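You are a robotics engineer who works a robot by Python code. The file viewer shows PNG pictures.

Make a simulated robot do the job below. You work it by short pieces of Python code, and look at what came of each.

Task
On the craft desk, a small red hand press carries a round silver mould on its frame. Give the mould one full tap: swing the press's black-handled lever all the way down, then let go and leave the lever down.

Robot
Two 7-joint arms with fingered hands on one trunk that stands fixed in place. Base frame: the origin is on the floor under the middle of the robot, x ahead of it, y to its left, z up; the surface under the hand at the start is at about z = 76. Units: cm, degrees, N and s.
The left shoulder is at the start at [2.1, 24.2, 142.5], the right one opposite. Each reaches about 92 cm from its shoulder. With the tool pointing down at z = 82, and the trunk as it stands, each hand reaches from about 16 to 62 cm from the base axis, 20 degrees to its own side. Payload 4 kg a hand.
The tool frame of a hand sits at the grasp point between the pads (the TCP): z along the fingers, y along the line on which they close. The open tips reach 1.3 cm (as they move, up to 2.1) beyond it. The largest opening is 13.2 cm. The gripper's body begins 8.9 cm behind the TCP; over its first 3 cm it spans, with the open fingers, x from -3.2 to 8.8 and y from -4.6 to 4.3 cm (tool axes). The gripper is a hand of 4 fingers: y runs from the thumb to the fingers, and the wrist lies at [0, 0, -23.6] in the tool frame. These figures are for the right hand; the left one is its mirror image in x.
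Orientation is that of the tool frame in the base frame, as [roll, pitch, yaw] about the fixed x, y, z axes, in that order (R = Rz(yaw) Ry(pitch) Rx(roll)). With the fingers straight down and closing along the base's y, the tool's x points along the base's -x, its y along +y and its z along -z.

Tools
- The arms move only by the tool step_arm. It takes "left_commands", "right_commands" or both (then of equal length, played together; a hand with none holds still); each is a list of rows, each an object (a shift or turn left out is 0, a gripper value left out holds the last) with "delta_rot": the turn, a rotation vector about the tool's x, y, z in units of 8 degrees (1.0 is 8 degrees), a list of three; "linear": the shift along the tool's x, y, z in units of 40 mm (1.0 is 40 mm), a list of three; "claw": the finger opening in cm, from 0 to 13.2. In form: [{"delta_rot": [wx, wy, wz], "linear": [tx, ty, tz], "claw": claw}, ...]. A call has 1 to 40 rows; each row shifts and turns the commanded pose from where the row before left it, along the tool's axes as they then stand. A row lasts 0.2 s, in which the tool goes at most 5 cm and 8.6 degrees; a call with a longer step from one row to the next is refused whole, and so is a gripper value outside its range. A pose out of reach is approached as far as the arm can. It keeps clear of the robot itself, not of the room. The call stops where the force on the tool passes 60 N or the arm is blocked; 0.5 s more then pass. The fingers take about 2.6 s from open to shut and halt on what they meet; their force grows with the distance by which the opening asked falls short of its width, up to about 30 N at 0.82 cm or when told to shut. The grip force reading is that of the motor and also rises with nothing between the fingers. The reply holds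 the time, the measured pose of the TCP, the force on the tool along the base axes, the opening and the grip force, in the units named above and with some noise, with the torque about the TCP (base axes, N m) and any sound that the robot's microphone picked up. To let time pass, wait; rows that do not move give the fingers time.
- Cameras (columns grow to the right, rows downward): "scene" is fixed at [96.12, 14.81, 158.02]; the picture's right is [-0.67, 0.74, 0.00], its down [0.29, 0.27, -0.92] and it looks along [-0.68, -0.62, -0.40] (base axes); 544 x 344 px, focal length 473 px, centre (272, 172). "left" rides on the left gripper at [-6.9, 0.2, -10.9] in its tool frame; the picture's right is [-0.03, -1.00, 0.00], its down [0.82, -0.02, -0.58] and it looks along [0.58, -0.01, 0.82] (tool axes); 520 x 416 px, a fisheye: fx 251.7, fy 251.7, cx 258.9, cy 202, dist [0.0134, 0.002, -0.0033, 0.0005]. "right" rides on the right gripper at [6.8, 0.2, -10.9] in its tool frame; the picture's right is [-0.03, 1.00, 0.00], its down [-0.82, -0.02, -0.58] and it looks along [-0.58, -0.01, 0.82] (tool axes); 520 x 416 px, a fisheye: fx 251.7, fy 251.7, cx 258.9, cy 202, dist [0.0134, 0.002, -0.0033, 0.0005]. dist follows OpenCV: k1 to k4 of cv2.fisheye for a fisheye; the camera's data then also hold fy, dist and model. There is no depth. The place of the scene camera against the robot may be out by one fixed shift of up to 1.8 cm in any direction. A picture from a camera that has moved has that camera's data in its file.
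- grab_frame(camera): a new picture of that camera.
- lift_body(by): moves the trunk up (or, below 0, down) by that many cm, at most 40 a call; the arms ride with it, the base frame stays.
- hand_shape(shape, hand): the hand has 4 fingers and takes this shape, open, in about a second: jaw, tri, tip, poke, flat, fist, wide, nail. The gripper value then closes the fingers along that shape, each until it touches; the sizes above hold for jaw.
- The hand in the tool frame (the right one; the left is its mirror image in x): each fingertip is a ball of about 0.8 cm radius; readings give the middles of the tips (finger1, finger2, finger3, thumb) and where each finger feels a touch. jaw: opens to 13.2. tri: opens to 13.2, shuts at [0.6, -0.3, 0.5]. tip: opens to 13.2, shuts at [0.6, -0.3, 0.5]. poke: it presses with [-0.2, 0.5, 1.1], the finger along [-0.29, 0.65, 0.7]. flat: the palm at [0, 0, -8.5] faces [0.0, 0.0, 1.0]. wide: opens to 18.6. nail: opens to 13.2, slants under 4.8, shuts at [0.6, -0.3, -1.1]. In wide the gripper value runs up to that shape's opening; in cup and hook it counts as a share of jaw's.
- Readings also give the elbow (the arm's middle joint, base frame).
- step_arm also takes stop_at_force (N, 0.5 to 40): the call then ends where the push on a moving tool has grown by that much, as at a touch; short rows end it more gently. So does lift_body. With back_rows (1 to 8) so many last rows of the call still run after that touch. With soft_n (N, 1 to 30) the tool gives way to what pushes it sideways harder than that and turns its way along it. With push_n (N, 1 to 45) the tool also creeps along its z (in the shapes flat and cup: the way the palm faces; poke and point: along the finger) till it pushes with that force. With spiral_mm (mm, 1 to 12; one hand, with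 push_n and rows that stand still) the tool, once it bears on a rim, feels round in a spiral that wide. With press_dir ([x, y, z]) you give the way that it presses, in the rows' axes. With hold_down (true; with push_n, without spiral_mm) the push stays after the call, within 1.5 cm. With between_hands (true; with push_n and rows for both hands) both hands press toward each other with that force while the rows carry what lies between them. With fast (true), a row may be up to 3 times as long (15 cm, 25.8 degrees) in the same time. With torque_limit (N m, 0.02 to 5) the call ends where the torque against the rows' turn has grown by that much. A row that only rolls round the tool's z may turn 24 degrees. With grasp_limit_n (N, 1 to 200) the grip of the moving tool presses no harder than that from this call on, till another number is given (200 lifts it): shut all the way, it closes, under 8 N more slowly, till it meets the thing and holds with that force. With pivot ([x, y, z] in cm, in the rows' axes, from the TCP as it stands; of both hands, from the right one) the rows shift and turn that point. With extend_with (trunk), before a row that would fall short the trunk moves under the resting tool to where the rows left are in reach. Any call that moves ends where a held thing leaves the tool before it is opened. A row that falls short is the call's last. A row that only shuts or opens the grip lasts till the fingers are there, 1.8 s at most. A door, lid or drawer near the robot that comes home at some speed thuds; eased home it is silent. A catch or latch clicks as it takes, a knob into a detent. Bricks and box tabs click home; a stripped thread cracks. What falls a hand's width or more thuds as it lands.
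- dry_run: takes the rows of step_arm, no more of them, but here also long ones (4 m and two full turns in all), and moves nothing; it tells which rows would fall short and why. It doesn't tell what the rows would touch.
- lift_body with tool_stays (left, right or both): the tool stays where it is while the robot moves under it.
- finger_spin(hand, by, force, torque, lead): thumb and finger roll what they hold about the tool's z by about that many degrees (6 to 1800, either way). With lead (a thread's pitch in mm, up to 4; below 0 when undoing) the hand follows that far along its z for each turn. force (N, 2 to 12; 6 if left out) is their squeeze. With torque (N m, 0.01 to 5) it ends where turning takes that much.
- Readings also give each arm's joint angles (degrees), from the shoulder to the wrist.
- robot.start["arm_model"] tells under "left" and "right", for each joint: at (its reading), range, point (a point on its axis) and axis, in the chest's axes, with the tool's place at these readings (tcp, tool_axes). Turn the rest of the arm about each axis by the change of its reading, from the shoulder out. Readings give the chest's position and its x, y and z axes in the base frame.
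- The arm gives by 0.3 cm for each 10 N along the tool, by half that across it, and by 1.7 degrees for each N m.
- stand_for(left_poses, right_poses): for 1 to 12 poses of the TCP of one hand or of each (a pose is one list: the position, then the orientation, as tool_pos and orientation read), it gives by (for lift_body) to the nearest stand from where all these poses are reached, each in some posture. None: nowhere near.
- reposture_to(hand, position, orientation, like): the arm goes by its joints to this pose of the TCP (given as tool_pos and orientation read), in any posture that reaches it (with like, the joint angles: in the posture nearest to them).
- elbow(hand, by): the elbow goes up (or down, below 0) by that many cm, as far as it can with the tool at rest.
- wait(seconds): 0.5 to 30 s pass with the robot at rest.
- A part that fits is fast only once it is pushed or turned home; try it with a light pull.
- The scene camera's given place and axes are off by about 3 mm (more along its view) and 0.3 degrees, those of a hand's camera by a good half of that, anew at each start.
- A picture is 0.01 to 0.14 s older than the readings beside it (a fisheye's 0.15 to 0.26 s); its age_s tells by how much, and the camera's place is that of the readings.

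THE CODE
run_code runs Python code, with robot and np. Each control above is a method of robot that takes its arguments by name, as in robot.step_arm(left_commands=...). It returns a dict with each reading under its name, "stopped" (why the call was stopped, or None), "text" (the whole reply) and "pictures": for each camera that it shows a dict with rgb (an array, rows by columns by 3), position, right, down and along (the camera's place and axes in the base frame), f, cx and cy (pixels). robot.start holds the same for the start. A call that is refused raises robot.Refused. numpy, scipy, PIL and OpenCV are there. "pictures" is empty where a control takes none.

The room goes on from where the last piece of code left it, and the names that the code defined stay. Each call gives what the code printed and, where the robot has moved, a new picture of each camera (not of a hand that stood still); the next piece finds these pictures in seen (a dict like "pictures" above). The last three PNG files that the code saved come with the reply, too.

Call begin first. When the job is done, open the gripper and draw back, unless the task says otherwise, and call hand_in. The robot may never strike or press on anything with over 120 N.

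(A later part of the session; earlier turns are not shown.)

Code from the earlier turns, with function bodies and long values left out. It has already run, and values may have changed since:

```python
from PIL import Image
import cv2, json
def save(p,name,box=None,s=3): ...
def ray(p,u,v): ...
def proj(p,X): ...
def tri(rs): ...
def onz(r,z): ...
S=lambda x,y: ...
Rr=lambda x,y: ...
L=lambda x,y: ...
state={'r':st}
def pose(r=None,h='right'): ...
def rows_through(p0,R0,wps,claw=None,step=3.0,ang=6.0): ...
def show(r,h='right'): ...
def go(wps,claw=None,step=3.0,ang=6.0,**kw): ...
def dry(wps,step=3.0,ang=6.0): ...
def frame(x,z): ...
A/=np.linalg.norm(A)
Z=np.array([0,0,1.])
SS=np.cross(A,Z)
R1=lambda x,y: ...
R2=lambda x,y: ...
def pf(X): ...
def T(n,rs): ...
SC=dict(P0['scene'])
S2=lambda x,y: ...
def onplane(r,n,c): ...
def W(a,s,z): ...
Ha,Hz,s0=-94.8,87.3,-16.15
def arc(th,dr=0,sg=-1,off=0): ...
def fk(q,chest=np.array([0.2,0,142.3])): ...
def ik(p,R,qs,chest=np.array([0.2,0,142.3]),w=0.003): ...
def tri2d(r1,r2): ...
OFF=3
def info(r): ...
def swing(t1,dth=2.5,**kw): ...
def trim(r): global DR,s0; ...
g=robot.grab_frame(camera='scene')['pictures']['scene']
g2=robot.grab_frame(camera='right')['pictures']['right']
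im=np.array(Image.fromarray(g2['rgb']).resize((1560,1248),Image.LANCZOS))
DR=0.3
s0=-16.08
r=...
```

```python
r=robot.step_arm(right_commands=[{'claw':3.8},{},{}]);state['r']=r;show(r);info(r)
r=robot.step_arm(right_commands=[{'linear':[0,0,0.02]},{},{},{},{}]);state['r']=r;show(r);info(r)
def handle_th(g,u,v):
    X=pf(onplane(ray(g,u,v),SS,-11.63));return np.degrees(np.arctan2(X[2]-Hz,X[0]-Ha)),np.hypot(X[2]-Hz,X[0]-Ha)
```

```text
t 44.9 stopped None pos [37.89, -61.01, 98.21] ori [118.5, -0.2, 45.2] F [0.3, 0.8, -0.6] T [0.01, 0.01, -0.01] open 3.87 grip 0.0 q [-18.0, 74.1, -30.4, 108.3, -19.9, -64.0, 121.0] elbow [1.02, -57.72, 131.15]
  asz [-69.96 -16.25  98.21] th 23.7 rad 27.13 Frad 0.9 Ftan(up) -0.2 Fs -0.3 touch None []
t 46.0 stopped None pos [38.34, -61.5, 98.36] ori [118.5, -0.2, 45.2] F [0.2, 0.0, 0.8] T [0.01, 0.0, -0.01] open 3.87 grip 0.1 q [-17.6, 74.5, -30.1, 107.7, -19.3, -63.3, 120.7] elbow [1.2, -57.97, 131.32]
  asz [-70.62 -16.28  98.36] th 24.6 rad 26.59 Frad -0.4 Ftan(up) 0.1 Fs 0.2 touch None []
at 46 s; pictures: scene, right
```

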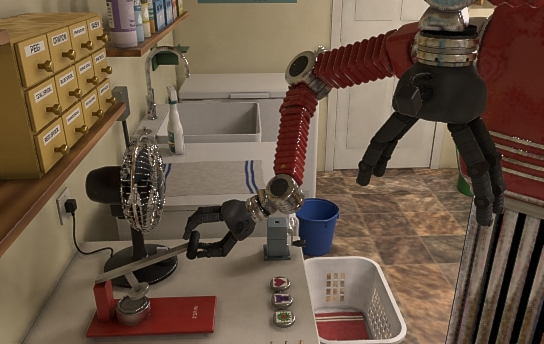

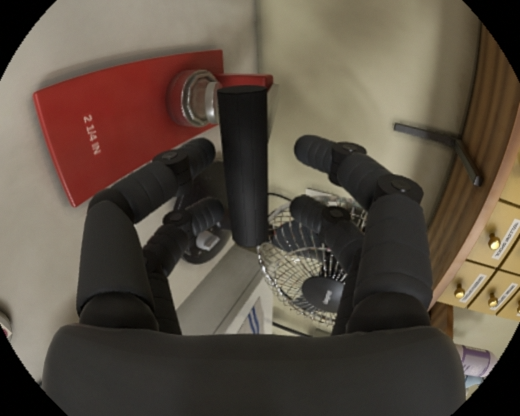

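```python
tl,_=handle_th(seen['right'],242.5,90);print(tl,_)
DR=0.25
r=go([arc(tl,DR,1,OFF)],step=0.5);info(r)
r=go([arc(tl,DR,1,OFF)],step=0.5);info(r)
r=robot.step_arm(right_commands=[{'claw':2.0},{},{},{}]);state['r']=r;show(r);info(r)
cmd={'th':tl,'DR':DR}
def swing2(t1,dr=None,dth=2.0,**kw):
    dr=cmd['DR'] if dr is None else dr
    p,R=arc(cmd['th'],cmd['DR'],1,OFF)
    n=max(1,int(np.ceil(abs(cmd['th']-t1)/dth)))
    wps=[arc(t,d,1,OFF) for t,d in zip(np.linspace(cmd['th'],t1,n+1)[1:],np.linspace(cmd['DR'],dr,n+1)[1:])]
    r=robot.step_arm(right_commands=rows_through(p,R,wps)+[{},{},{}],**kw);state['r']=r;show(r);info(r)
    cmd['th']=t1;cmd['DR']=dr;return r
r=swing2(16,stop_at_force=15)
if not r['stopped']: r=swing2(9,stop_at_force=15)
```

```text
22.698820130931548 25.00046330707381
t 47.0 stopped None pos [38.52, -61.38, 97.3] ori [115.8, 0.1, 44.9] F [0.8, 0.2, 0.6] T [0.01, -0.03, -0.01] open 3.87 grip 0.0 q [-16.4, 70.4, -30.8, 105.0, -24.2, -64.2, 120.4] elbow [0.78, -57.21, 128.86]
  asz [-70.66 -16.06  97.3 ] th 22.5 rad 26.13 Frad -0.2 Ftan(up) 0.7 Fs 0.7 touch None []
t 47.7 stopped None pos [38.6, -61.6, 97.48] ori [115.8, 0.1, 44.9] F [0.4, 0.0, 0.3] T [0.03, 0.0, 0.0] open 3.87 grip 0.0 q [-16.3, 70.5, -30.8, 104.8, -24.1, -63.9, 120.4] elbow [1.0, -57.16, 129.05]
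  asz [-70.88 -16.16  97.48] th 23.0 rad 26.00 Frad -0.1 Ftan(up) 0.4 Fs 0.3 touch None []
t 49.2 stopped None pos [38.76, -61.66, 97.38] ori [115.8, 0.0, 44.9] F [1.5, -1.0, 0.2] T [0.03, 0.0, -0.03] open 2.3 grip 11.0 q [-16.2, 70.4, -30.7, 104.6, -24.0, -63.8, 120.3] elbow [0.88, -56.89, 129.12]
  asz [-71.03 -16.09  97.38] th 23.0 rad 25.82 Frad -0.8 Ftan(up) 0.3 Fs 0.1 touch [[1.76, 1.09, 0.36], [-1.86, 1.11, 0.37], [-1.81, -1.27, 0.37], [1.76, -1.33, 0.4]] []
t 51.2 stopped None pos [38.14, -60.96, 94.33] ori [108.9, 0.0, 44.8] F [1.4, -3.4, 0.4] T [0.02, 0.03, 0.04] open 2.3 grip 9.3 q [-15.2, 61.6, -33.0, 97.4, -38.3, -65.6, 124.3] elbow [-0.13, -54.55, 124.02]
  asz [-70.1  -16.04  94.33] th 15.9 rad 25.68 Frad -4.7 Ftan(up) 1.3 Fs -0.8 touch [[1.76, 1.16, 0.28], [-1.74, 1.09, 0.4], [-1.83, -1.28, 0.35], [1.81, -1.33, 0.3]] []
t 53.2 stopped None pos [37.67, -60.65, 91.47] ori [101.6, 0.0, 44.8] F [5.5, -4.7, -0.3] T [0.05, -0.02, -0.01] open 2.3 grip 9.5 q [-12.6, 53.1, -35.6, 86.6, -52.6, -66.7, 130.8] elbow [-0.45, -51.17, 119.91]
  asz [-69.55 -16.15  91.47] th 9.4 rad 25.60 Frad -6.8 Ftan(up) 1.1 Fs 1.0 touch [[1.76, 1.05, 0.43], [-1.82, 1.11, 0.43], [-1.75, -1.32, 0.42], [1.83, -1.35, 0.36]] []
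at 53 s; pictures: scene, right
```

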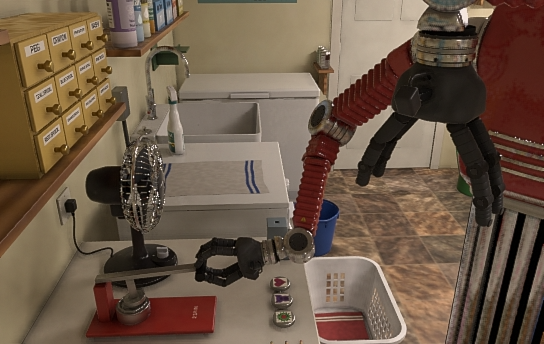

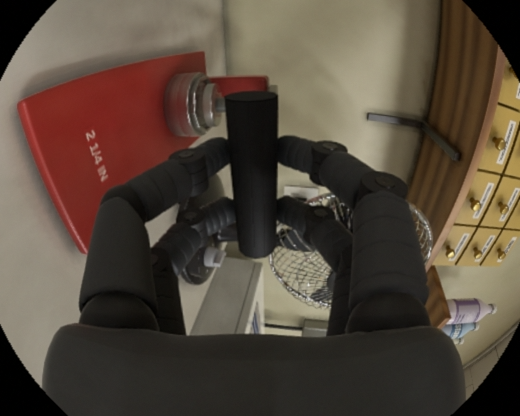

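```python
r=swing2(6,dr=-0.1,dth=1.5,stop_at_force=15)
for t in (3.5,1.5,0):
    p,R=pose(r);F=np.array(r['right_mean force'])
    if r['stopped'] or F[2]>6: break
    r=swing2(t,dr=cmd['DR']+float(np.clip(0.04*(F@A),-0.2,0.2)),dth=1,stop_at_force=15)
save(robot.grab_frame(camera='scene')['pictures']['scene'],'a.png',(70,220,330,344),6)
```

```text
t 54.5 stopped None pos [37.78, -60.54, 89.95] ori [98.9, 0.0, 44.9] F [2.6, -2.3, -1.1] T [-0.04, -0.04, -0.01] open 2.3 grip 9.6 q [-10.7, 49.6, -36.8, 80.7, -58.0, -66.9, 134.3] elbow [-0.22, -49.88, 118.35]
  asz [-69.55 -16.    89.95] th 6.0 rad 25.39 Frad -3.2 Ftan(up) 0.3 Fs 0.3 touch [[1.8, 1.15, 0.28], [-1.85, 1.03, 0.4], [-1.7, -1.31, 0.34], [1.79, -1.32, 0.36]] []
t 56.0 stopped None pos [37.57, -60.46, 88.8] ori [96.4, 0.0, 44.9] F [-0.6, -2.5, 0.6] T [-0.01, -0.04, 0.01] open 2.25 grip 10.2 q [-8.9, 46.6, -38.0, 75.1, -62.5, -67.4, 137.7] elbow [0.54, -48.43, 116.84]
  asz [-69.34 -16.09  88.8 ] th 3.4 rad 25.50 Frad -1.5 Ftan(up) 0.4 Fs -1.5 touch [[1.76, 1.14, 0.22], [-1.81, 1.06, 0.37], [-1.8, -1.3, 0.34], [1.82, -1.33, 0.32]] []
t 57.5 stopped None pos [37.7, -60.51, 88.55] ori [93.6, -0.1, 44.9] F [-1.5, -1.8, 12.7] T [-0.01, -0.08, -0.03] open 2.16 grip 7.8 q [-7.4, 44.4, -38.8, 70.8, -66.2, -68.5, 140.6] elbow [0.95, -47.55, 115.81]
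  asz [-69.47 -16.03  88.55] th 2.8 rad 25.36 Frad 0.6 Ftan(up) 12.0 Fs -1.8 touch [[1.73, 1.43, 0.38], [-1.78, 1.45, 0.45], [-1.79, -0.89, 0.33], [1.84, -0.86, 0.32]] []
at 57 s; pictures: scene, right, a.png
```

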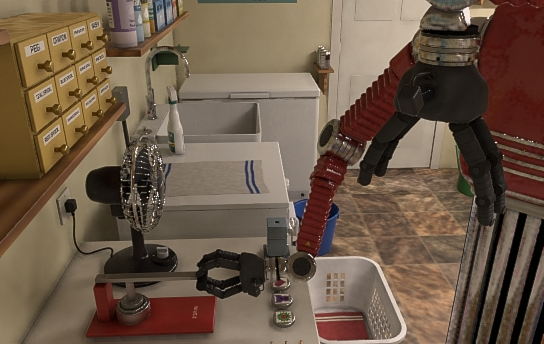

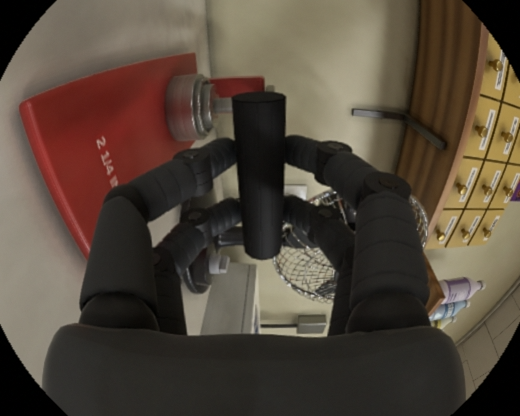

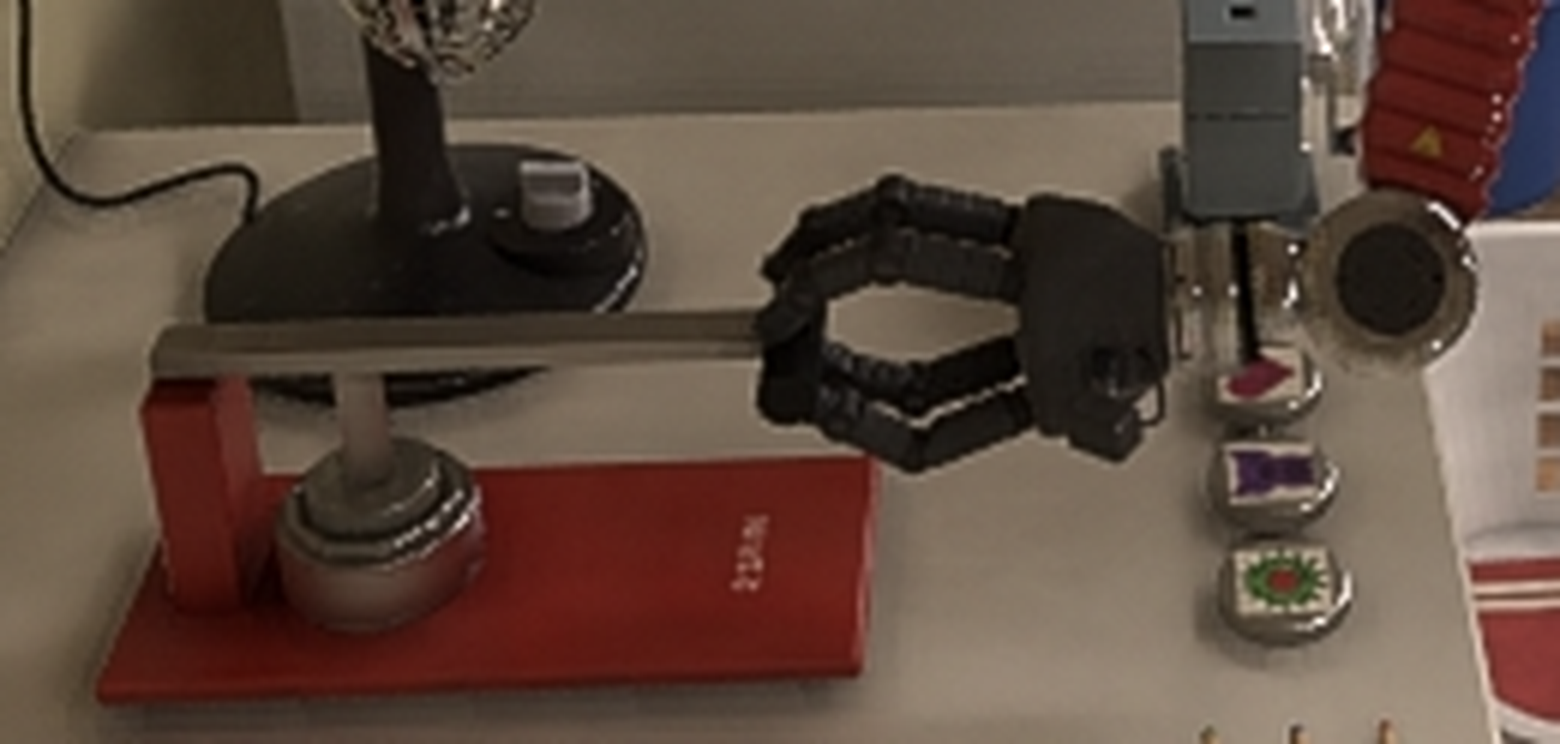

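```python
def hz_now(r):
    p,R=pose(r);tp=np.array(r['right_fingertips']);return pf(p+R@tp[:2].mean(0))
print('upper tips',hz_now(r))
for i in range(3):
    p,R=pose()
    r=robot.step_arm(right_commands=[{'linear':list(map(float,R.T@np.array([0,0,-0.25])/4))},{},{},{}]);state['r']=r;show(r);info(r);print('upper tips',hz_now(r))
    if r['right_mean force'][2]>22: break
print(r['text'])
save(robot.grab_frame(camera='scene')['pictures']['scene'],'a.png',(70,220,330,344),6)
```

```text
upper tips [-70.06 -15.99  90.38]
t 58.8 stopped None pos [37.74, -60.59, 88.41] ori [93.5, -0.2, 44.9] F [-1.0, -0.8, 15.4] T [0.0, -0.07, -0.01] open 2.16 grip 8.3 q [-7.1, 44.2, -38.8, 70.2, -66.4, -68.3, 141.0] elbow [0.9, -47.34, 115.75]
  asz [-69.55 -16.06  88.41] th 2.5 rad 25.27 Frad -0.1 Ftan(up) 14.8 Fs -0.8 touch [[1.79, 1.5, 0.31], [-1.72, 1.5, 0.31], [-1.81, -0.85, 0.17], [1.78, -0.74, 0.2]] []
upper tips [-70.15 -16.05  90.34]
t 59.8 stopped stopped in row 3 (right hand): the held thing left the tool; the commanded pose is now the measured one pos [37.92, -60.69, 88.24] ori [93.4, -0.2, 44.9] F [-0.1, -1.8, 5.6] T [0.02, -0.02, -0.01] open 1.97 grip 0.0 q [-6.8, 44.0, -38.9, 69.6, -66.8, -68.2, 141.2] elbow [0.91, -47.56, 115.57]
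  asz [-69.75 -16.    88.24] th 2.1 rad 25.07 Frad 0.1 Ftan(up) 16.3 Fs -1.4 touch [[1.84, 1.48, 0.41], [-1.79, 1.63, 0.3], None, None] []
upper tips [-70.43 -16.05  90.3 ]
t 61.1 stopped None pos [37.91, -60.68, 88.24] ori [93.2, 0.0, 44.9] F [2.6, -2.2, 9.8] T [0.02, 0.05, -0.01] open 2.05 grip 0.0 q [-6.5, 43.8, -38.9, 69.1, -67.0, -68.1, 141.4] elbow [1.2, -47.48, 115.53]
  asz [-69.74 -16.    88.24] th 2.1 rad 25.08 Frad -2.7 Ftan(up) 9.6 Fs -0.0 touch [[1.75, 1.49, 0.17], [-1.83, 1.49, 0.26], None, None] []
upper tips [-70.37 -15.98  90.17]
time_s: 61.1
left_tool_pos: [46.79, -5.16, 132.7]
left_orientation: [180.0, 0.0, 180.0]
left_wrist_force: [-0.1, 1.1, -0.2]
left_mean force: [-0.02, -0.09, 0.23]
left_wrist_torque: [0.02, 0.01, -0.01]
left_opening: 13.19
left_grip_force: 0.1
left_shape: jaw
left_fingertips: [[-1.8, 7.38, 0.46], [1.78, 7.41, 0.47], [1.82, -7.4, 0.5], [-1.78, -7.46, 0.53]]
left_joint angles: [111.9, 6.9, -95.9, 82.2, -68.1, 89.9, -15.8]
left_elbow: [35.13, 25.36, 155.22]
right_tool_pos: [37.91, -60.68, 88.24]
right_orientation: [93.2, 0.0, 44.9]
right_wrist_force: [2.6, -2.2, 9.8]
right_mean force: [2.15, -2.22, 9.48]
right_wrist_torque: [0.02, 0.05, -0.01]
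right_opening: 2.05
right_grip_force: 0.0
right_shape: jaw
right_fingertips: [[1.79, 1.97, 0.52], [-1.74, 1.95, 0.53], [-1.82, -1.75, 0.54], [1.84, -1.84, 0.63]]
right_touch: [[1.75, 1.49, 0.17], [-1.83, 1.49, 0.26], -, -]
right_joint angles: [-6.5, 43.8, -38.9, 69.1, -67.0, -68.1, 141.4]
right_elbow: [1.2, -47.48, 115.53]
right joints allow a turn about the tool's z of: [30.0, -330.0]
trunk travel left (down, up): [-65.0, 10.5]
chest position: [0.08, 0.12, 142.36]
chest axes: [[1.0, 0.0, -0.0031], [0.0, 1.0, -0.0004], [0.0031, 0.0004, 1.0]]
at 61 s; pictures: scene, right, a.png
```

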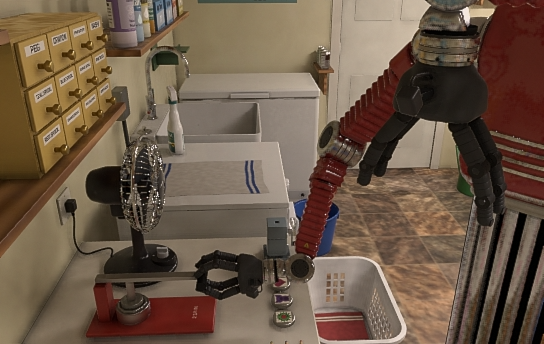

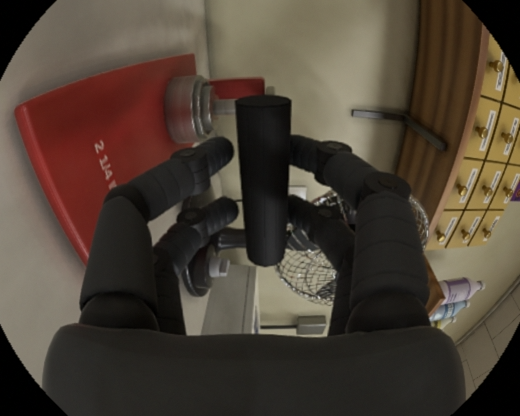

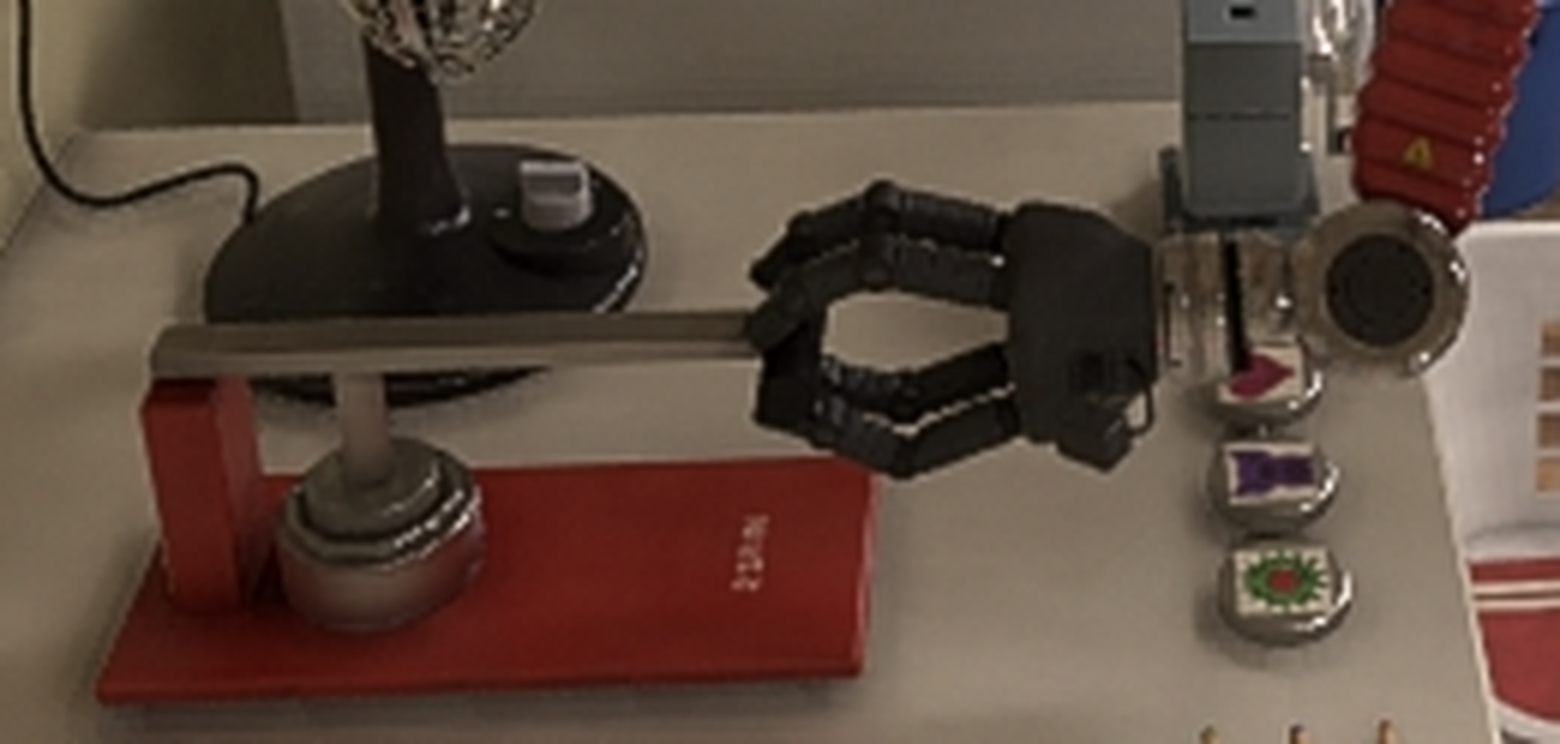

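```python
S3=lambda x,y: ray(SC,70+x/6-.5,220+y/6-.5)
for n,(x,y) in dict(bar_low_back=(200,375),bar_low_mid=(450,369),bar_low_front=(740,357),bar_top_back=(200,326),bar_top_front=(740,311)).items():
    print(n,pf(onplane(S3(x,y),SS,-15.4 if 'low' in n else -16.9)))
for n,(x,y) in dict(base_back=(100,693),base_front=(858,665)).items(): print(n,pf(onplane(S3(x,y),SS,-9.78)))
ims=[robot.grab_frame(camera='right')['pictures']['right'] for _ in range(5)]
g=dict(ims[0]);g['rgb']=np.mean([i['rgb'] for i in ims],0)
save(g,'a.png',(140,45,300,165),8)
```

```text
bar_low_back [-93.43 -15.4   87.4 ]
bar_low_mid [-83.48 -15.4   87.36]
bar_low_front [-71.83 -15.4   87.55]
bar_top_back [-93.67 -16.9   88.71]
bar_top_front [-71.91 -16.9   88.73]
base_back [-97.35  -9.78  76.32]
base_front [-67.23  -9.78  76.5 ]
at 61 s; pictures: a.png
```

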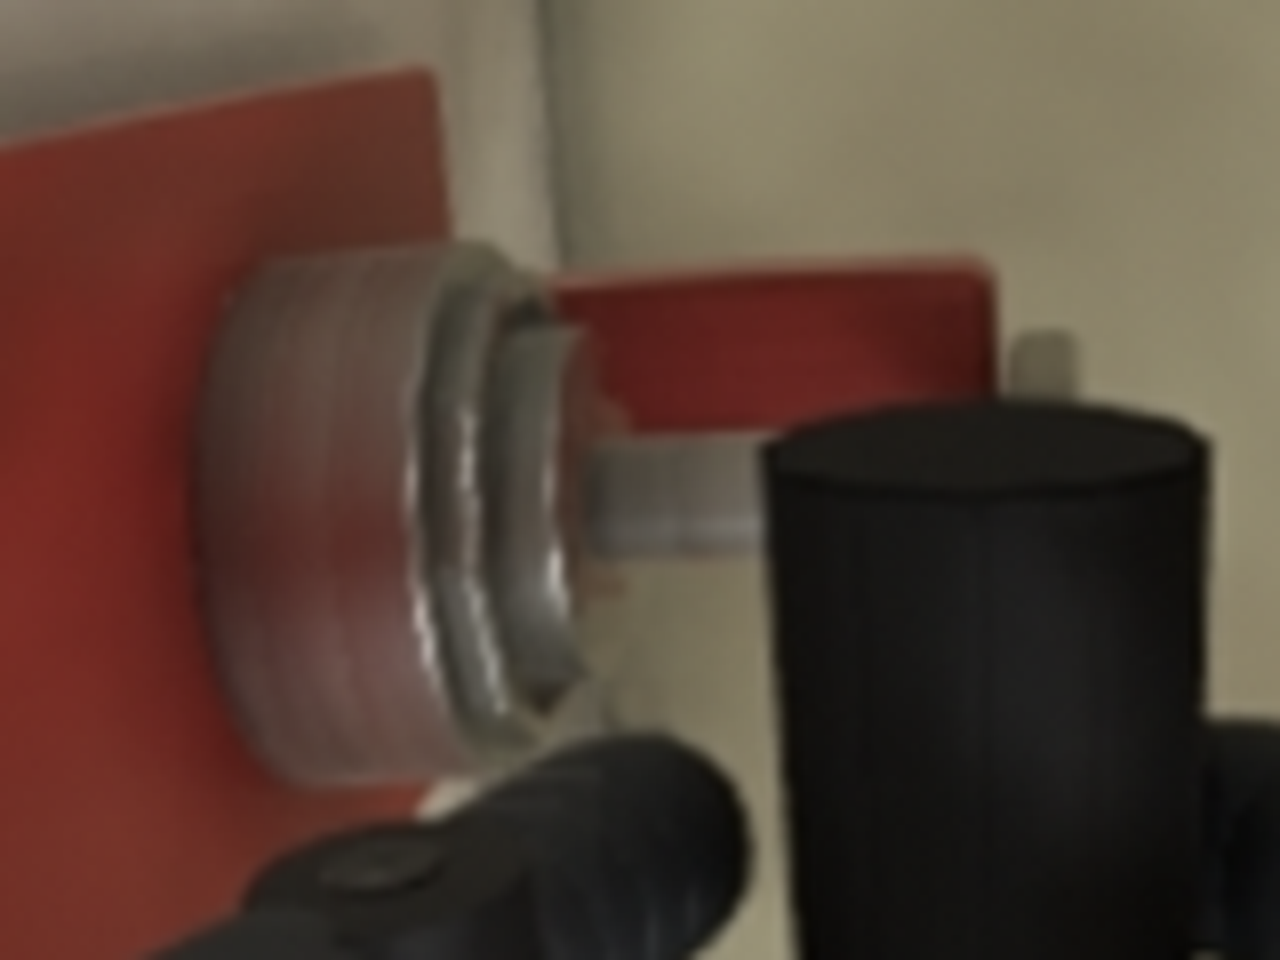

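```python
r=robot.step_arm(right_commands=[{'claw':6.0},{},{}]);state['r']=r;show(r);info(r)
p,R=pose()
w=[(p+7*A,R),(p+10*A+8*Z,arc(12,0,1,OFF)[1]),(p+11*A+20*Z,arc(35,0,1,OFF)[1])]
d=dry(w,step=1.5)
if 'every row is in reach' in d['text'] and not r.get('right_touch'):
    r=go(w[:1],step=1.2,stop_at_force=5)
    if not r['stopped']: r=go(w[1:],step=2)
r=robot.wait(seconds=2);state['r']=r;show(r)
g=robot.grab_frame(camera='scene')['pictures']['scene'];save(g,'a.png',(70,220,330,344),6)
```

```text
t 63.2 stopped None pos [38.03, -60.83, 88.22] ori [93.2, 0.0, 44.9] F [0.0, -0.3, -0.2] T [-0.02, -0.01, 0.01] open 6.0 grip 0.0 q [-6.5, 43.7, -38.9, 68.9, -67.1, -68.1, 141.4] elbow [1.2, -47.48, 115.53]
  asz [-69.93 -16.02  88.22] th 2.1 rad 24.89 Frad -0.9 Ftan(up) 2.1 Fs -0.5 touch None []
every row is in reach
right fingertips at the last pose, as now bent (base frame): [[33.3, -53.7, 110.6], [30.8, -56.2, 110.6], [27.4, -52.9, 104.6], [30.0, -50.3, 104.6]]
t 66.5 stopped None pos [32.75, -55.72, 87.85] ori [93.7, -0.1, 44.8] F [1.0, -0.5, -0.4] T [0.01, 0.0, 0.0] open 5.99 grip 0.1 q [-14.0, 42.7, -39.0, 77.9, -68.6, -75.7, 138.7] elbow [-2.34, -47.01, 115.43]
t 69.4 stopped None pos [30.27, -52.91, 108.26] ori [127.8, -0.1, 44.8] F [-0.5, 0.5, -0.4] T [-0.01, -0.04, 0.0] open 5.99 grip 0.1 q [-35.5, 108.6, -26.4, 139.9, -3.2, -78.4, 144.8] elbow [9.62, -58.26, 148.8]
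t 71.4 stopped None pos [30.47, -52.98, 108.27] ori [127.8, 0.0, 44.9] F [0.3, -0.9, -0.3] T [0.0, -0.02, -0.02] open 5.99 grip 0.1 q [-35.4, 108.7, -26.5, 139.9, -3.2, -78.2, 144.8] elbow [10.09, -58.27, 149.05]
at 71 s; pictures: scene, right, a.png
```

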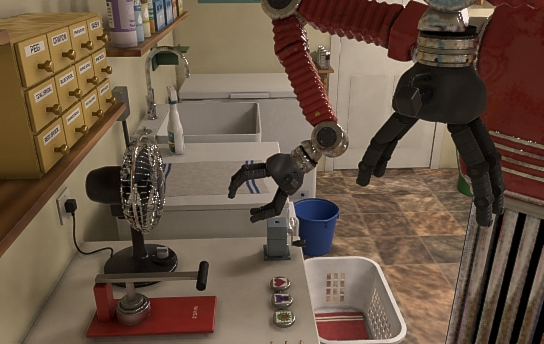

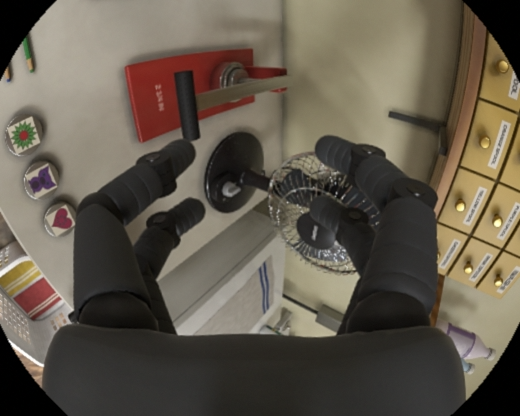

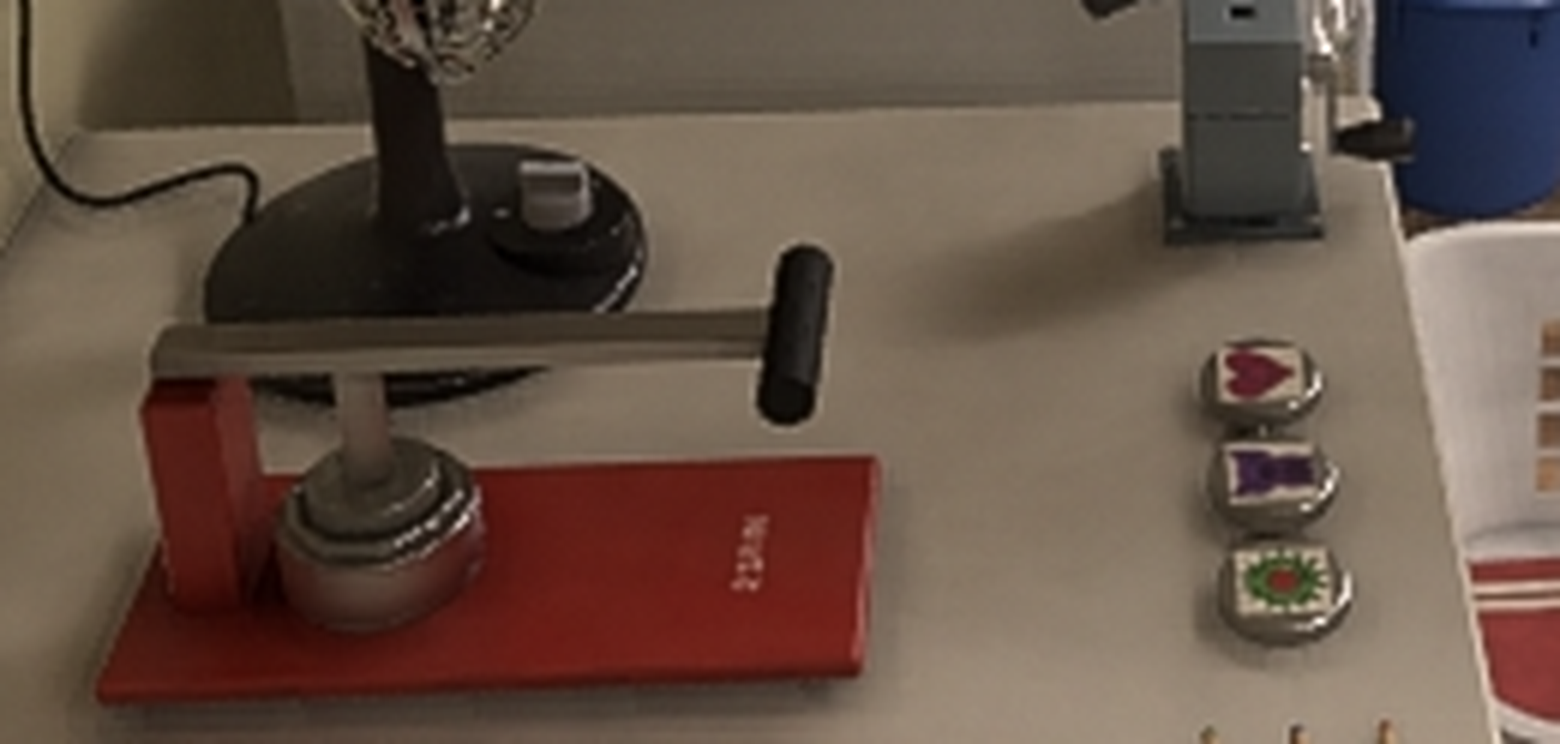

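Request:
hand_in()

```text
Handed in.
```

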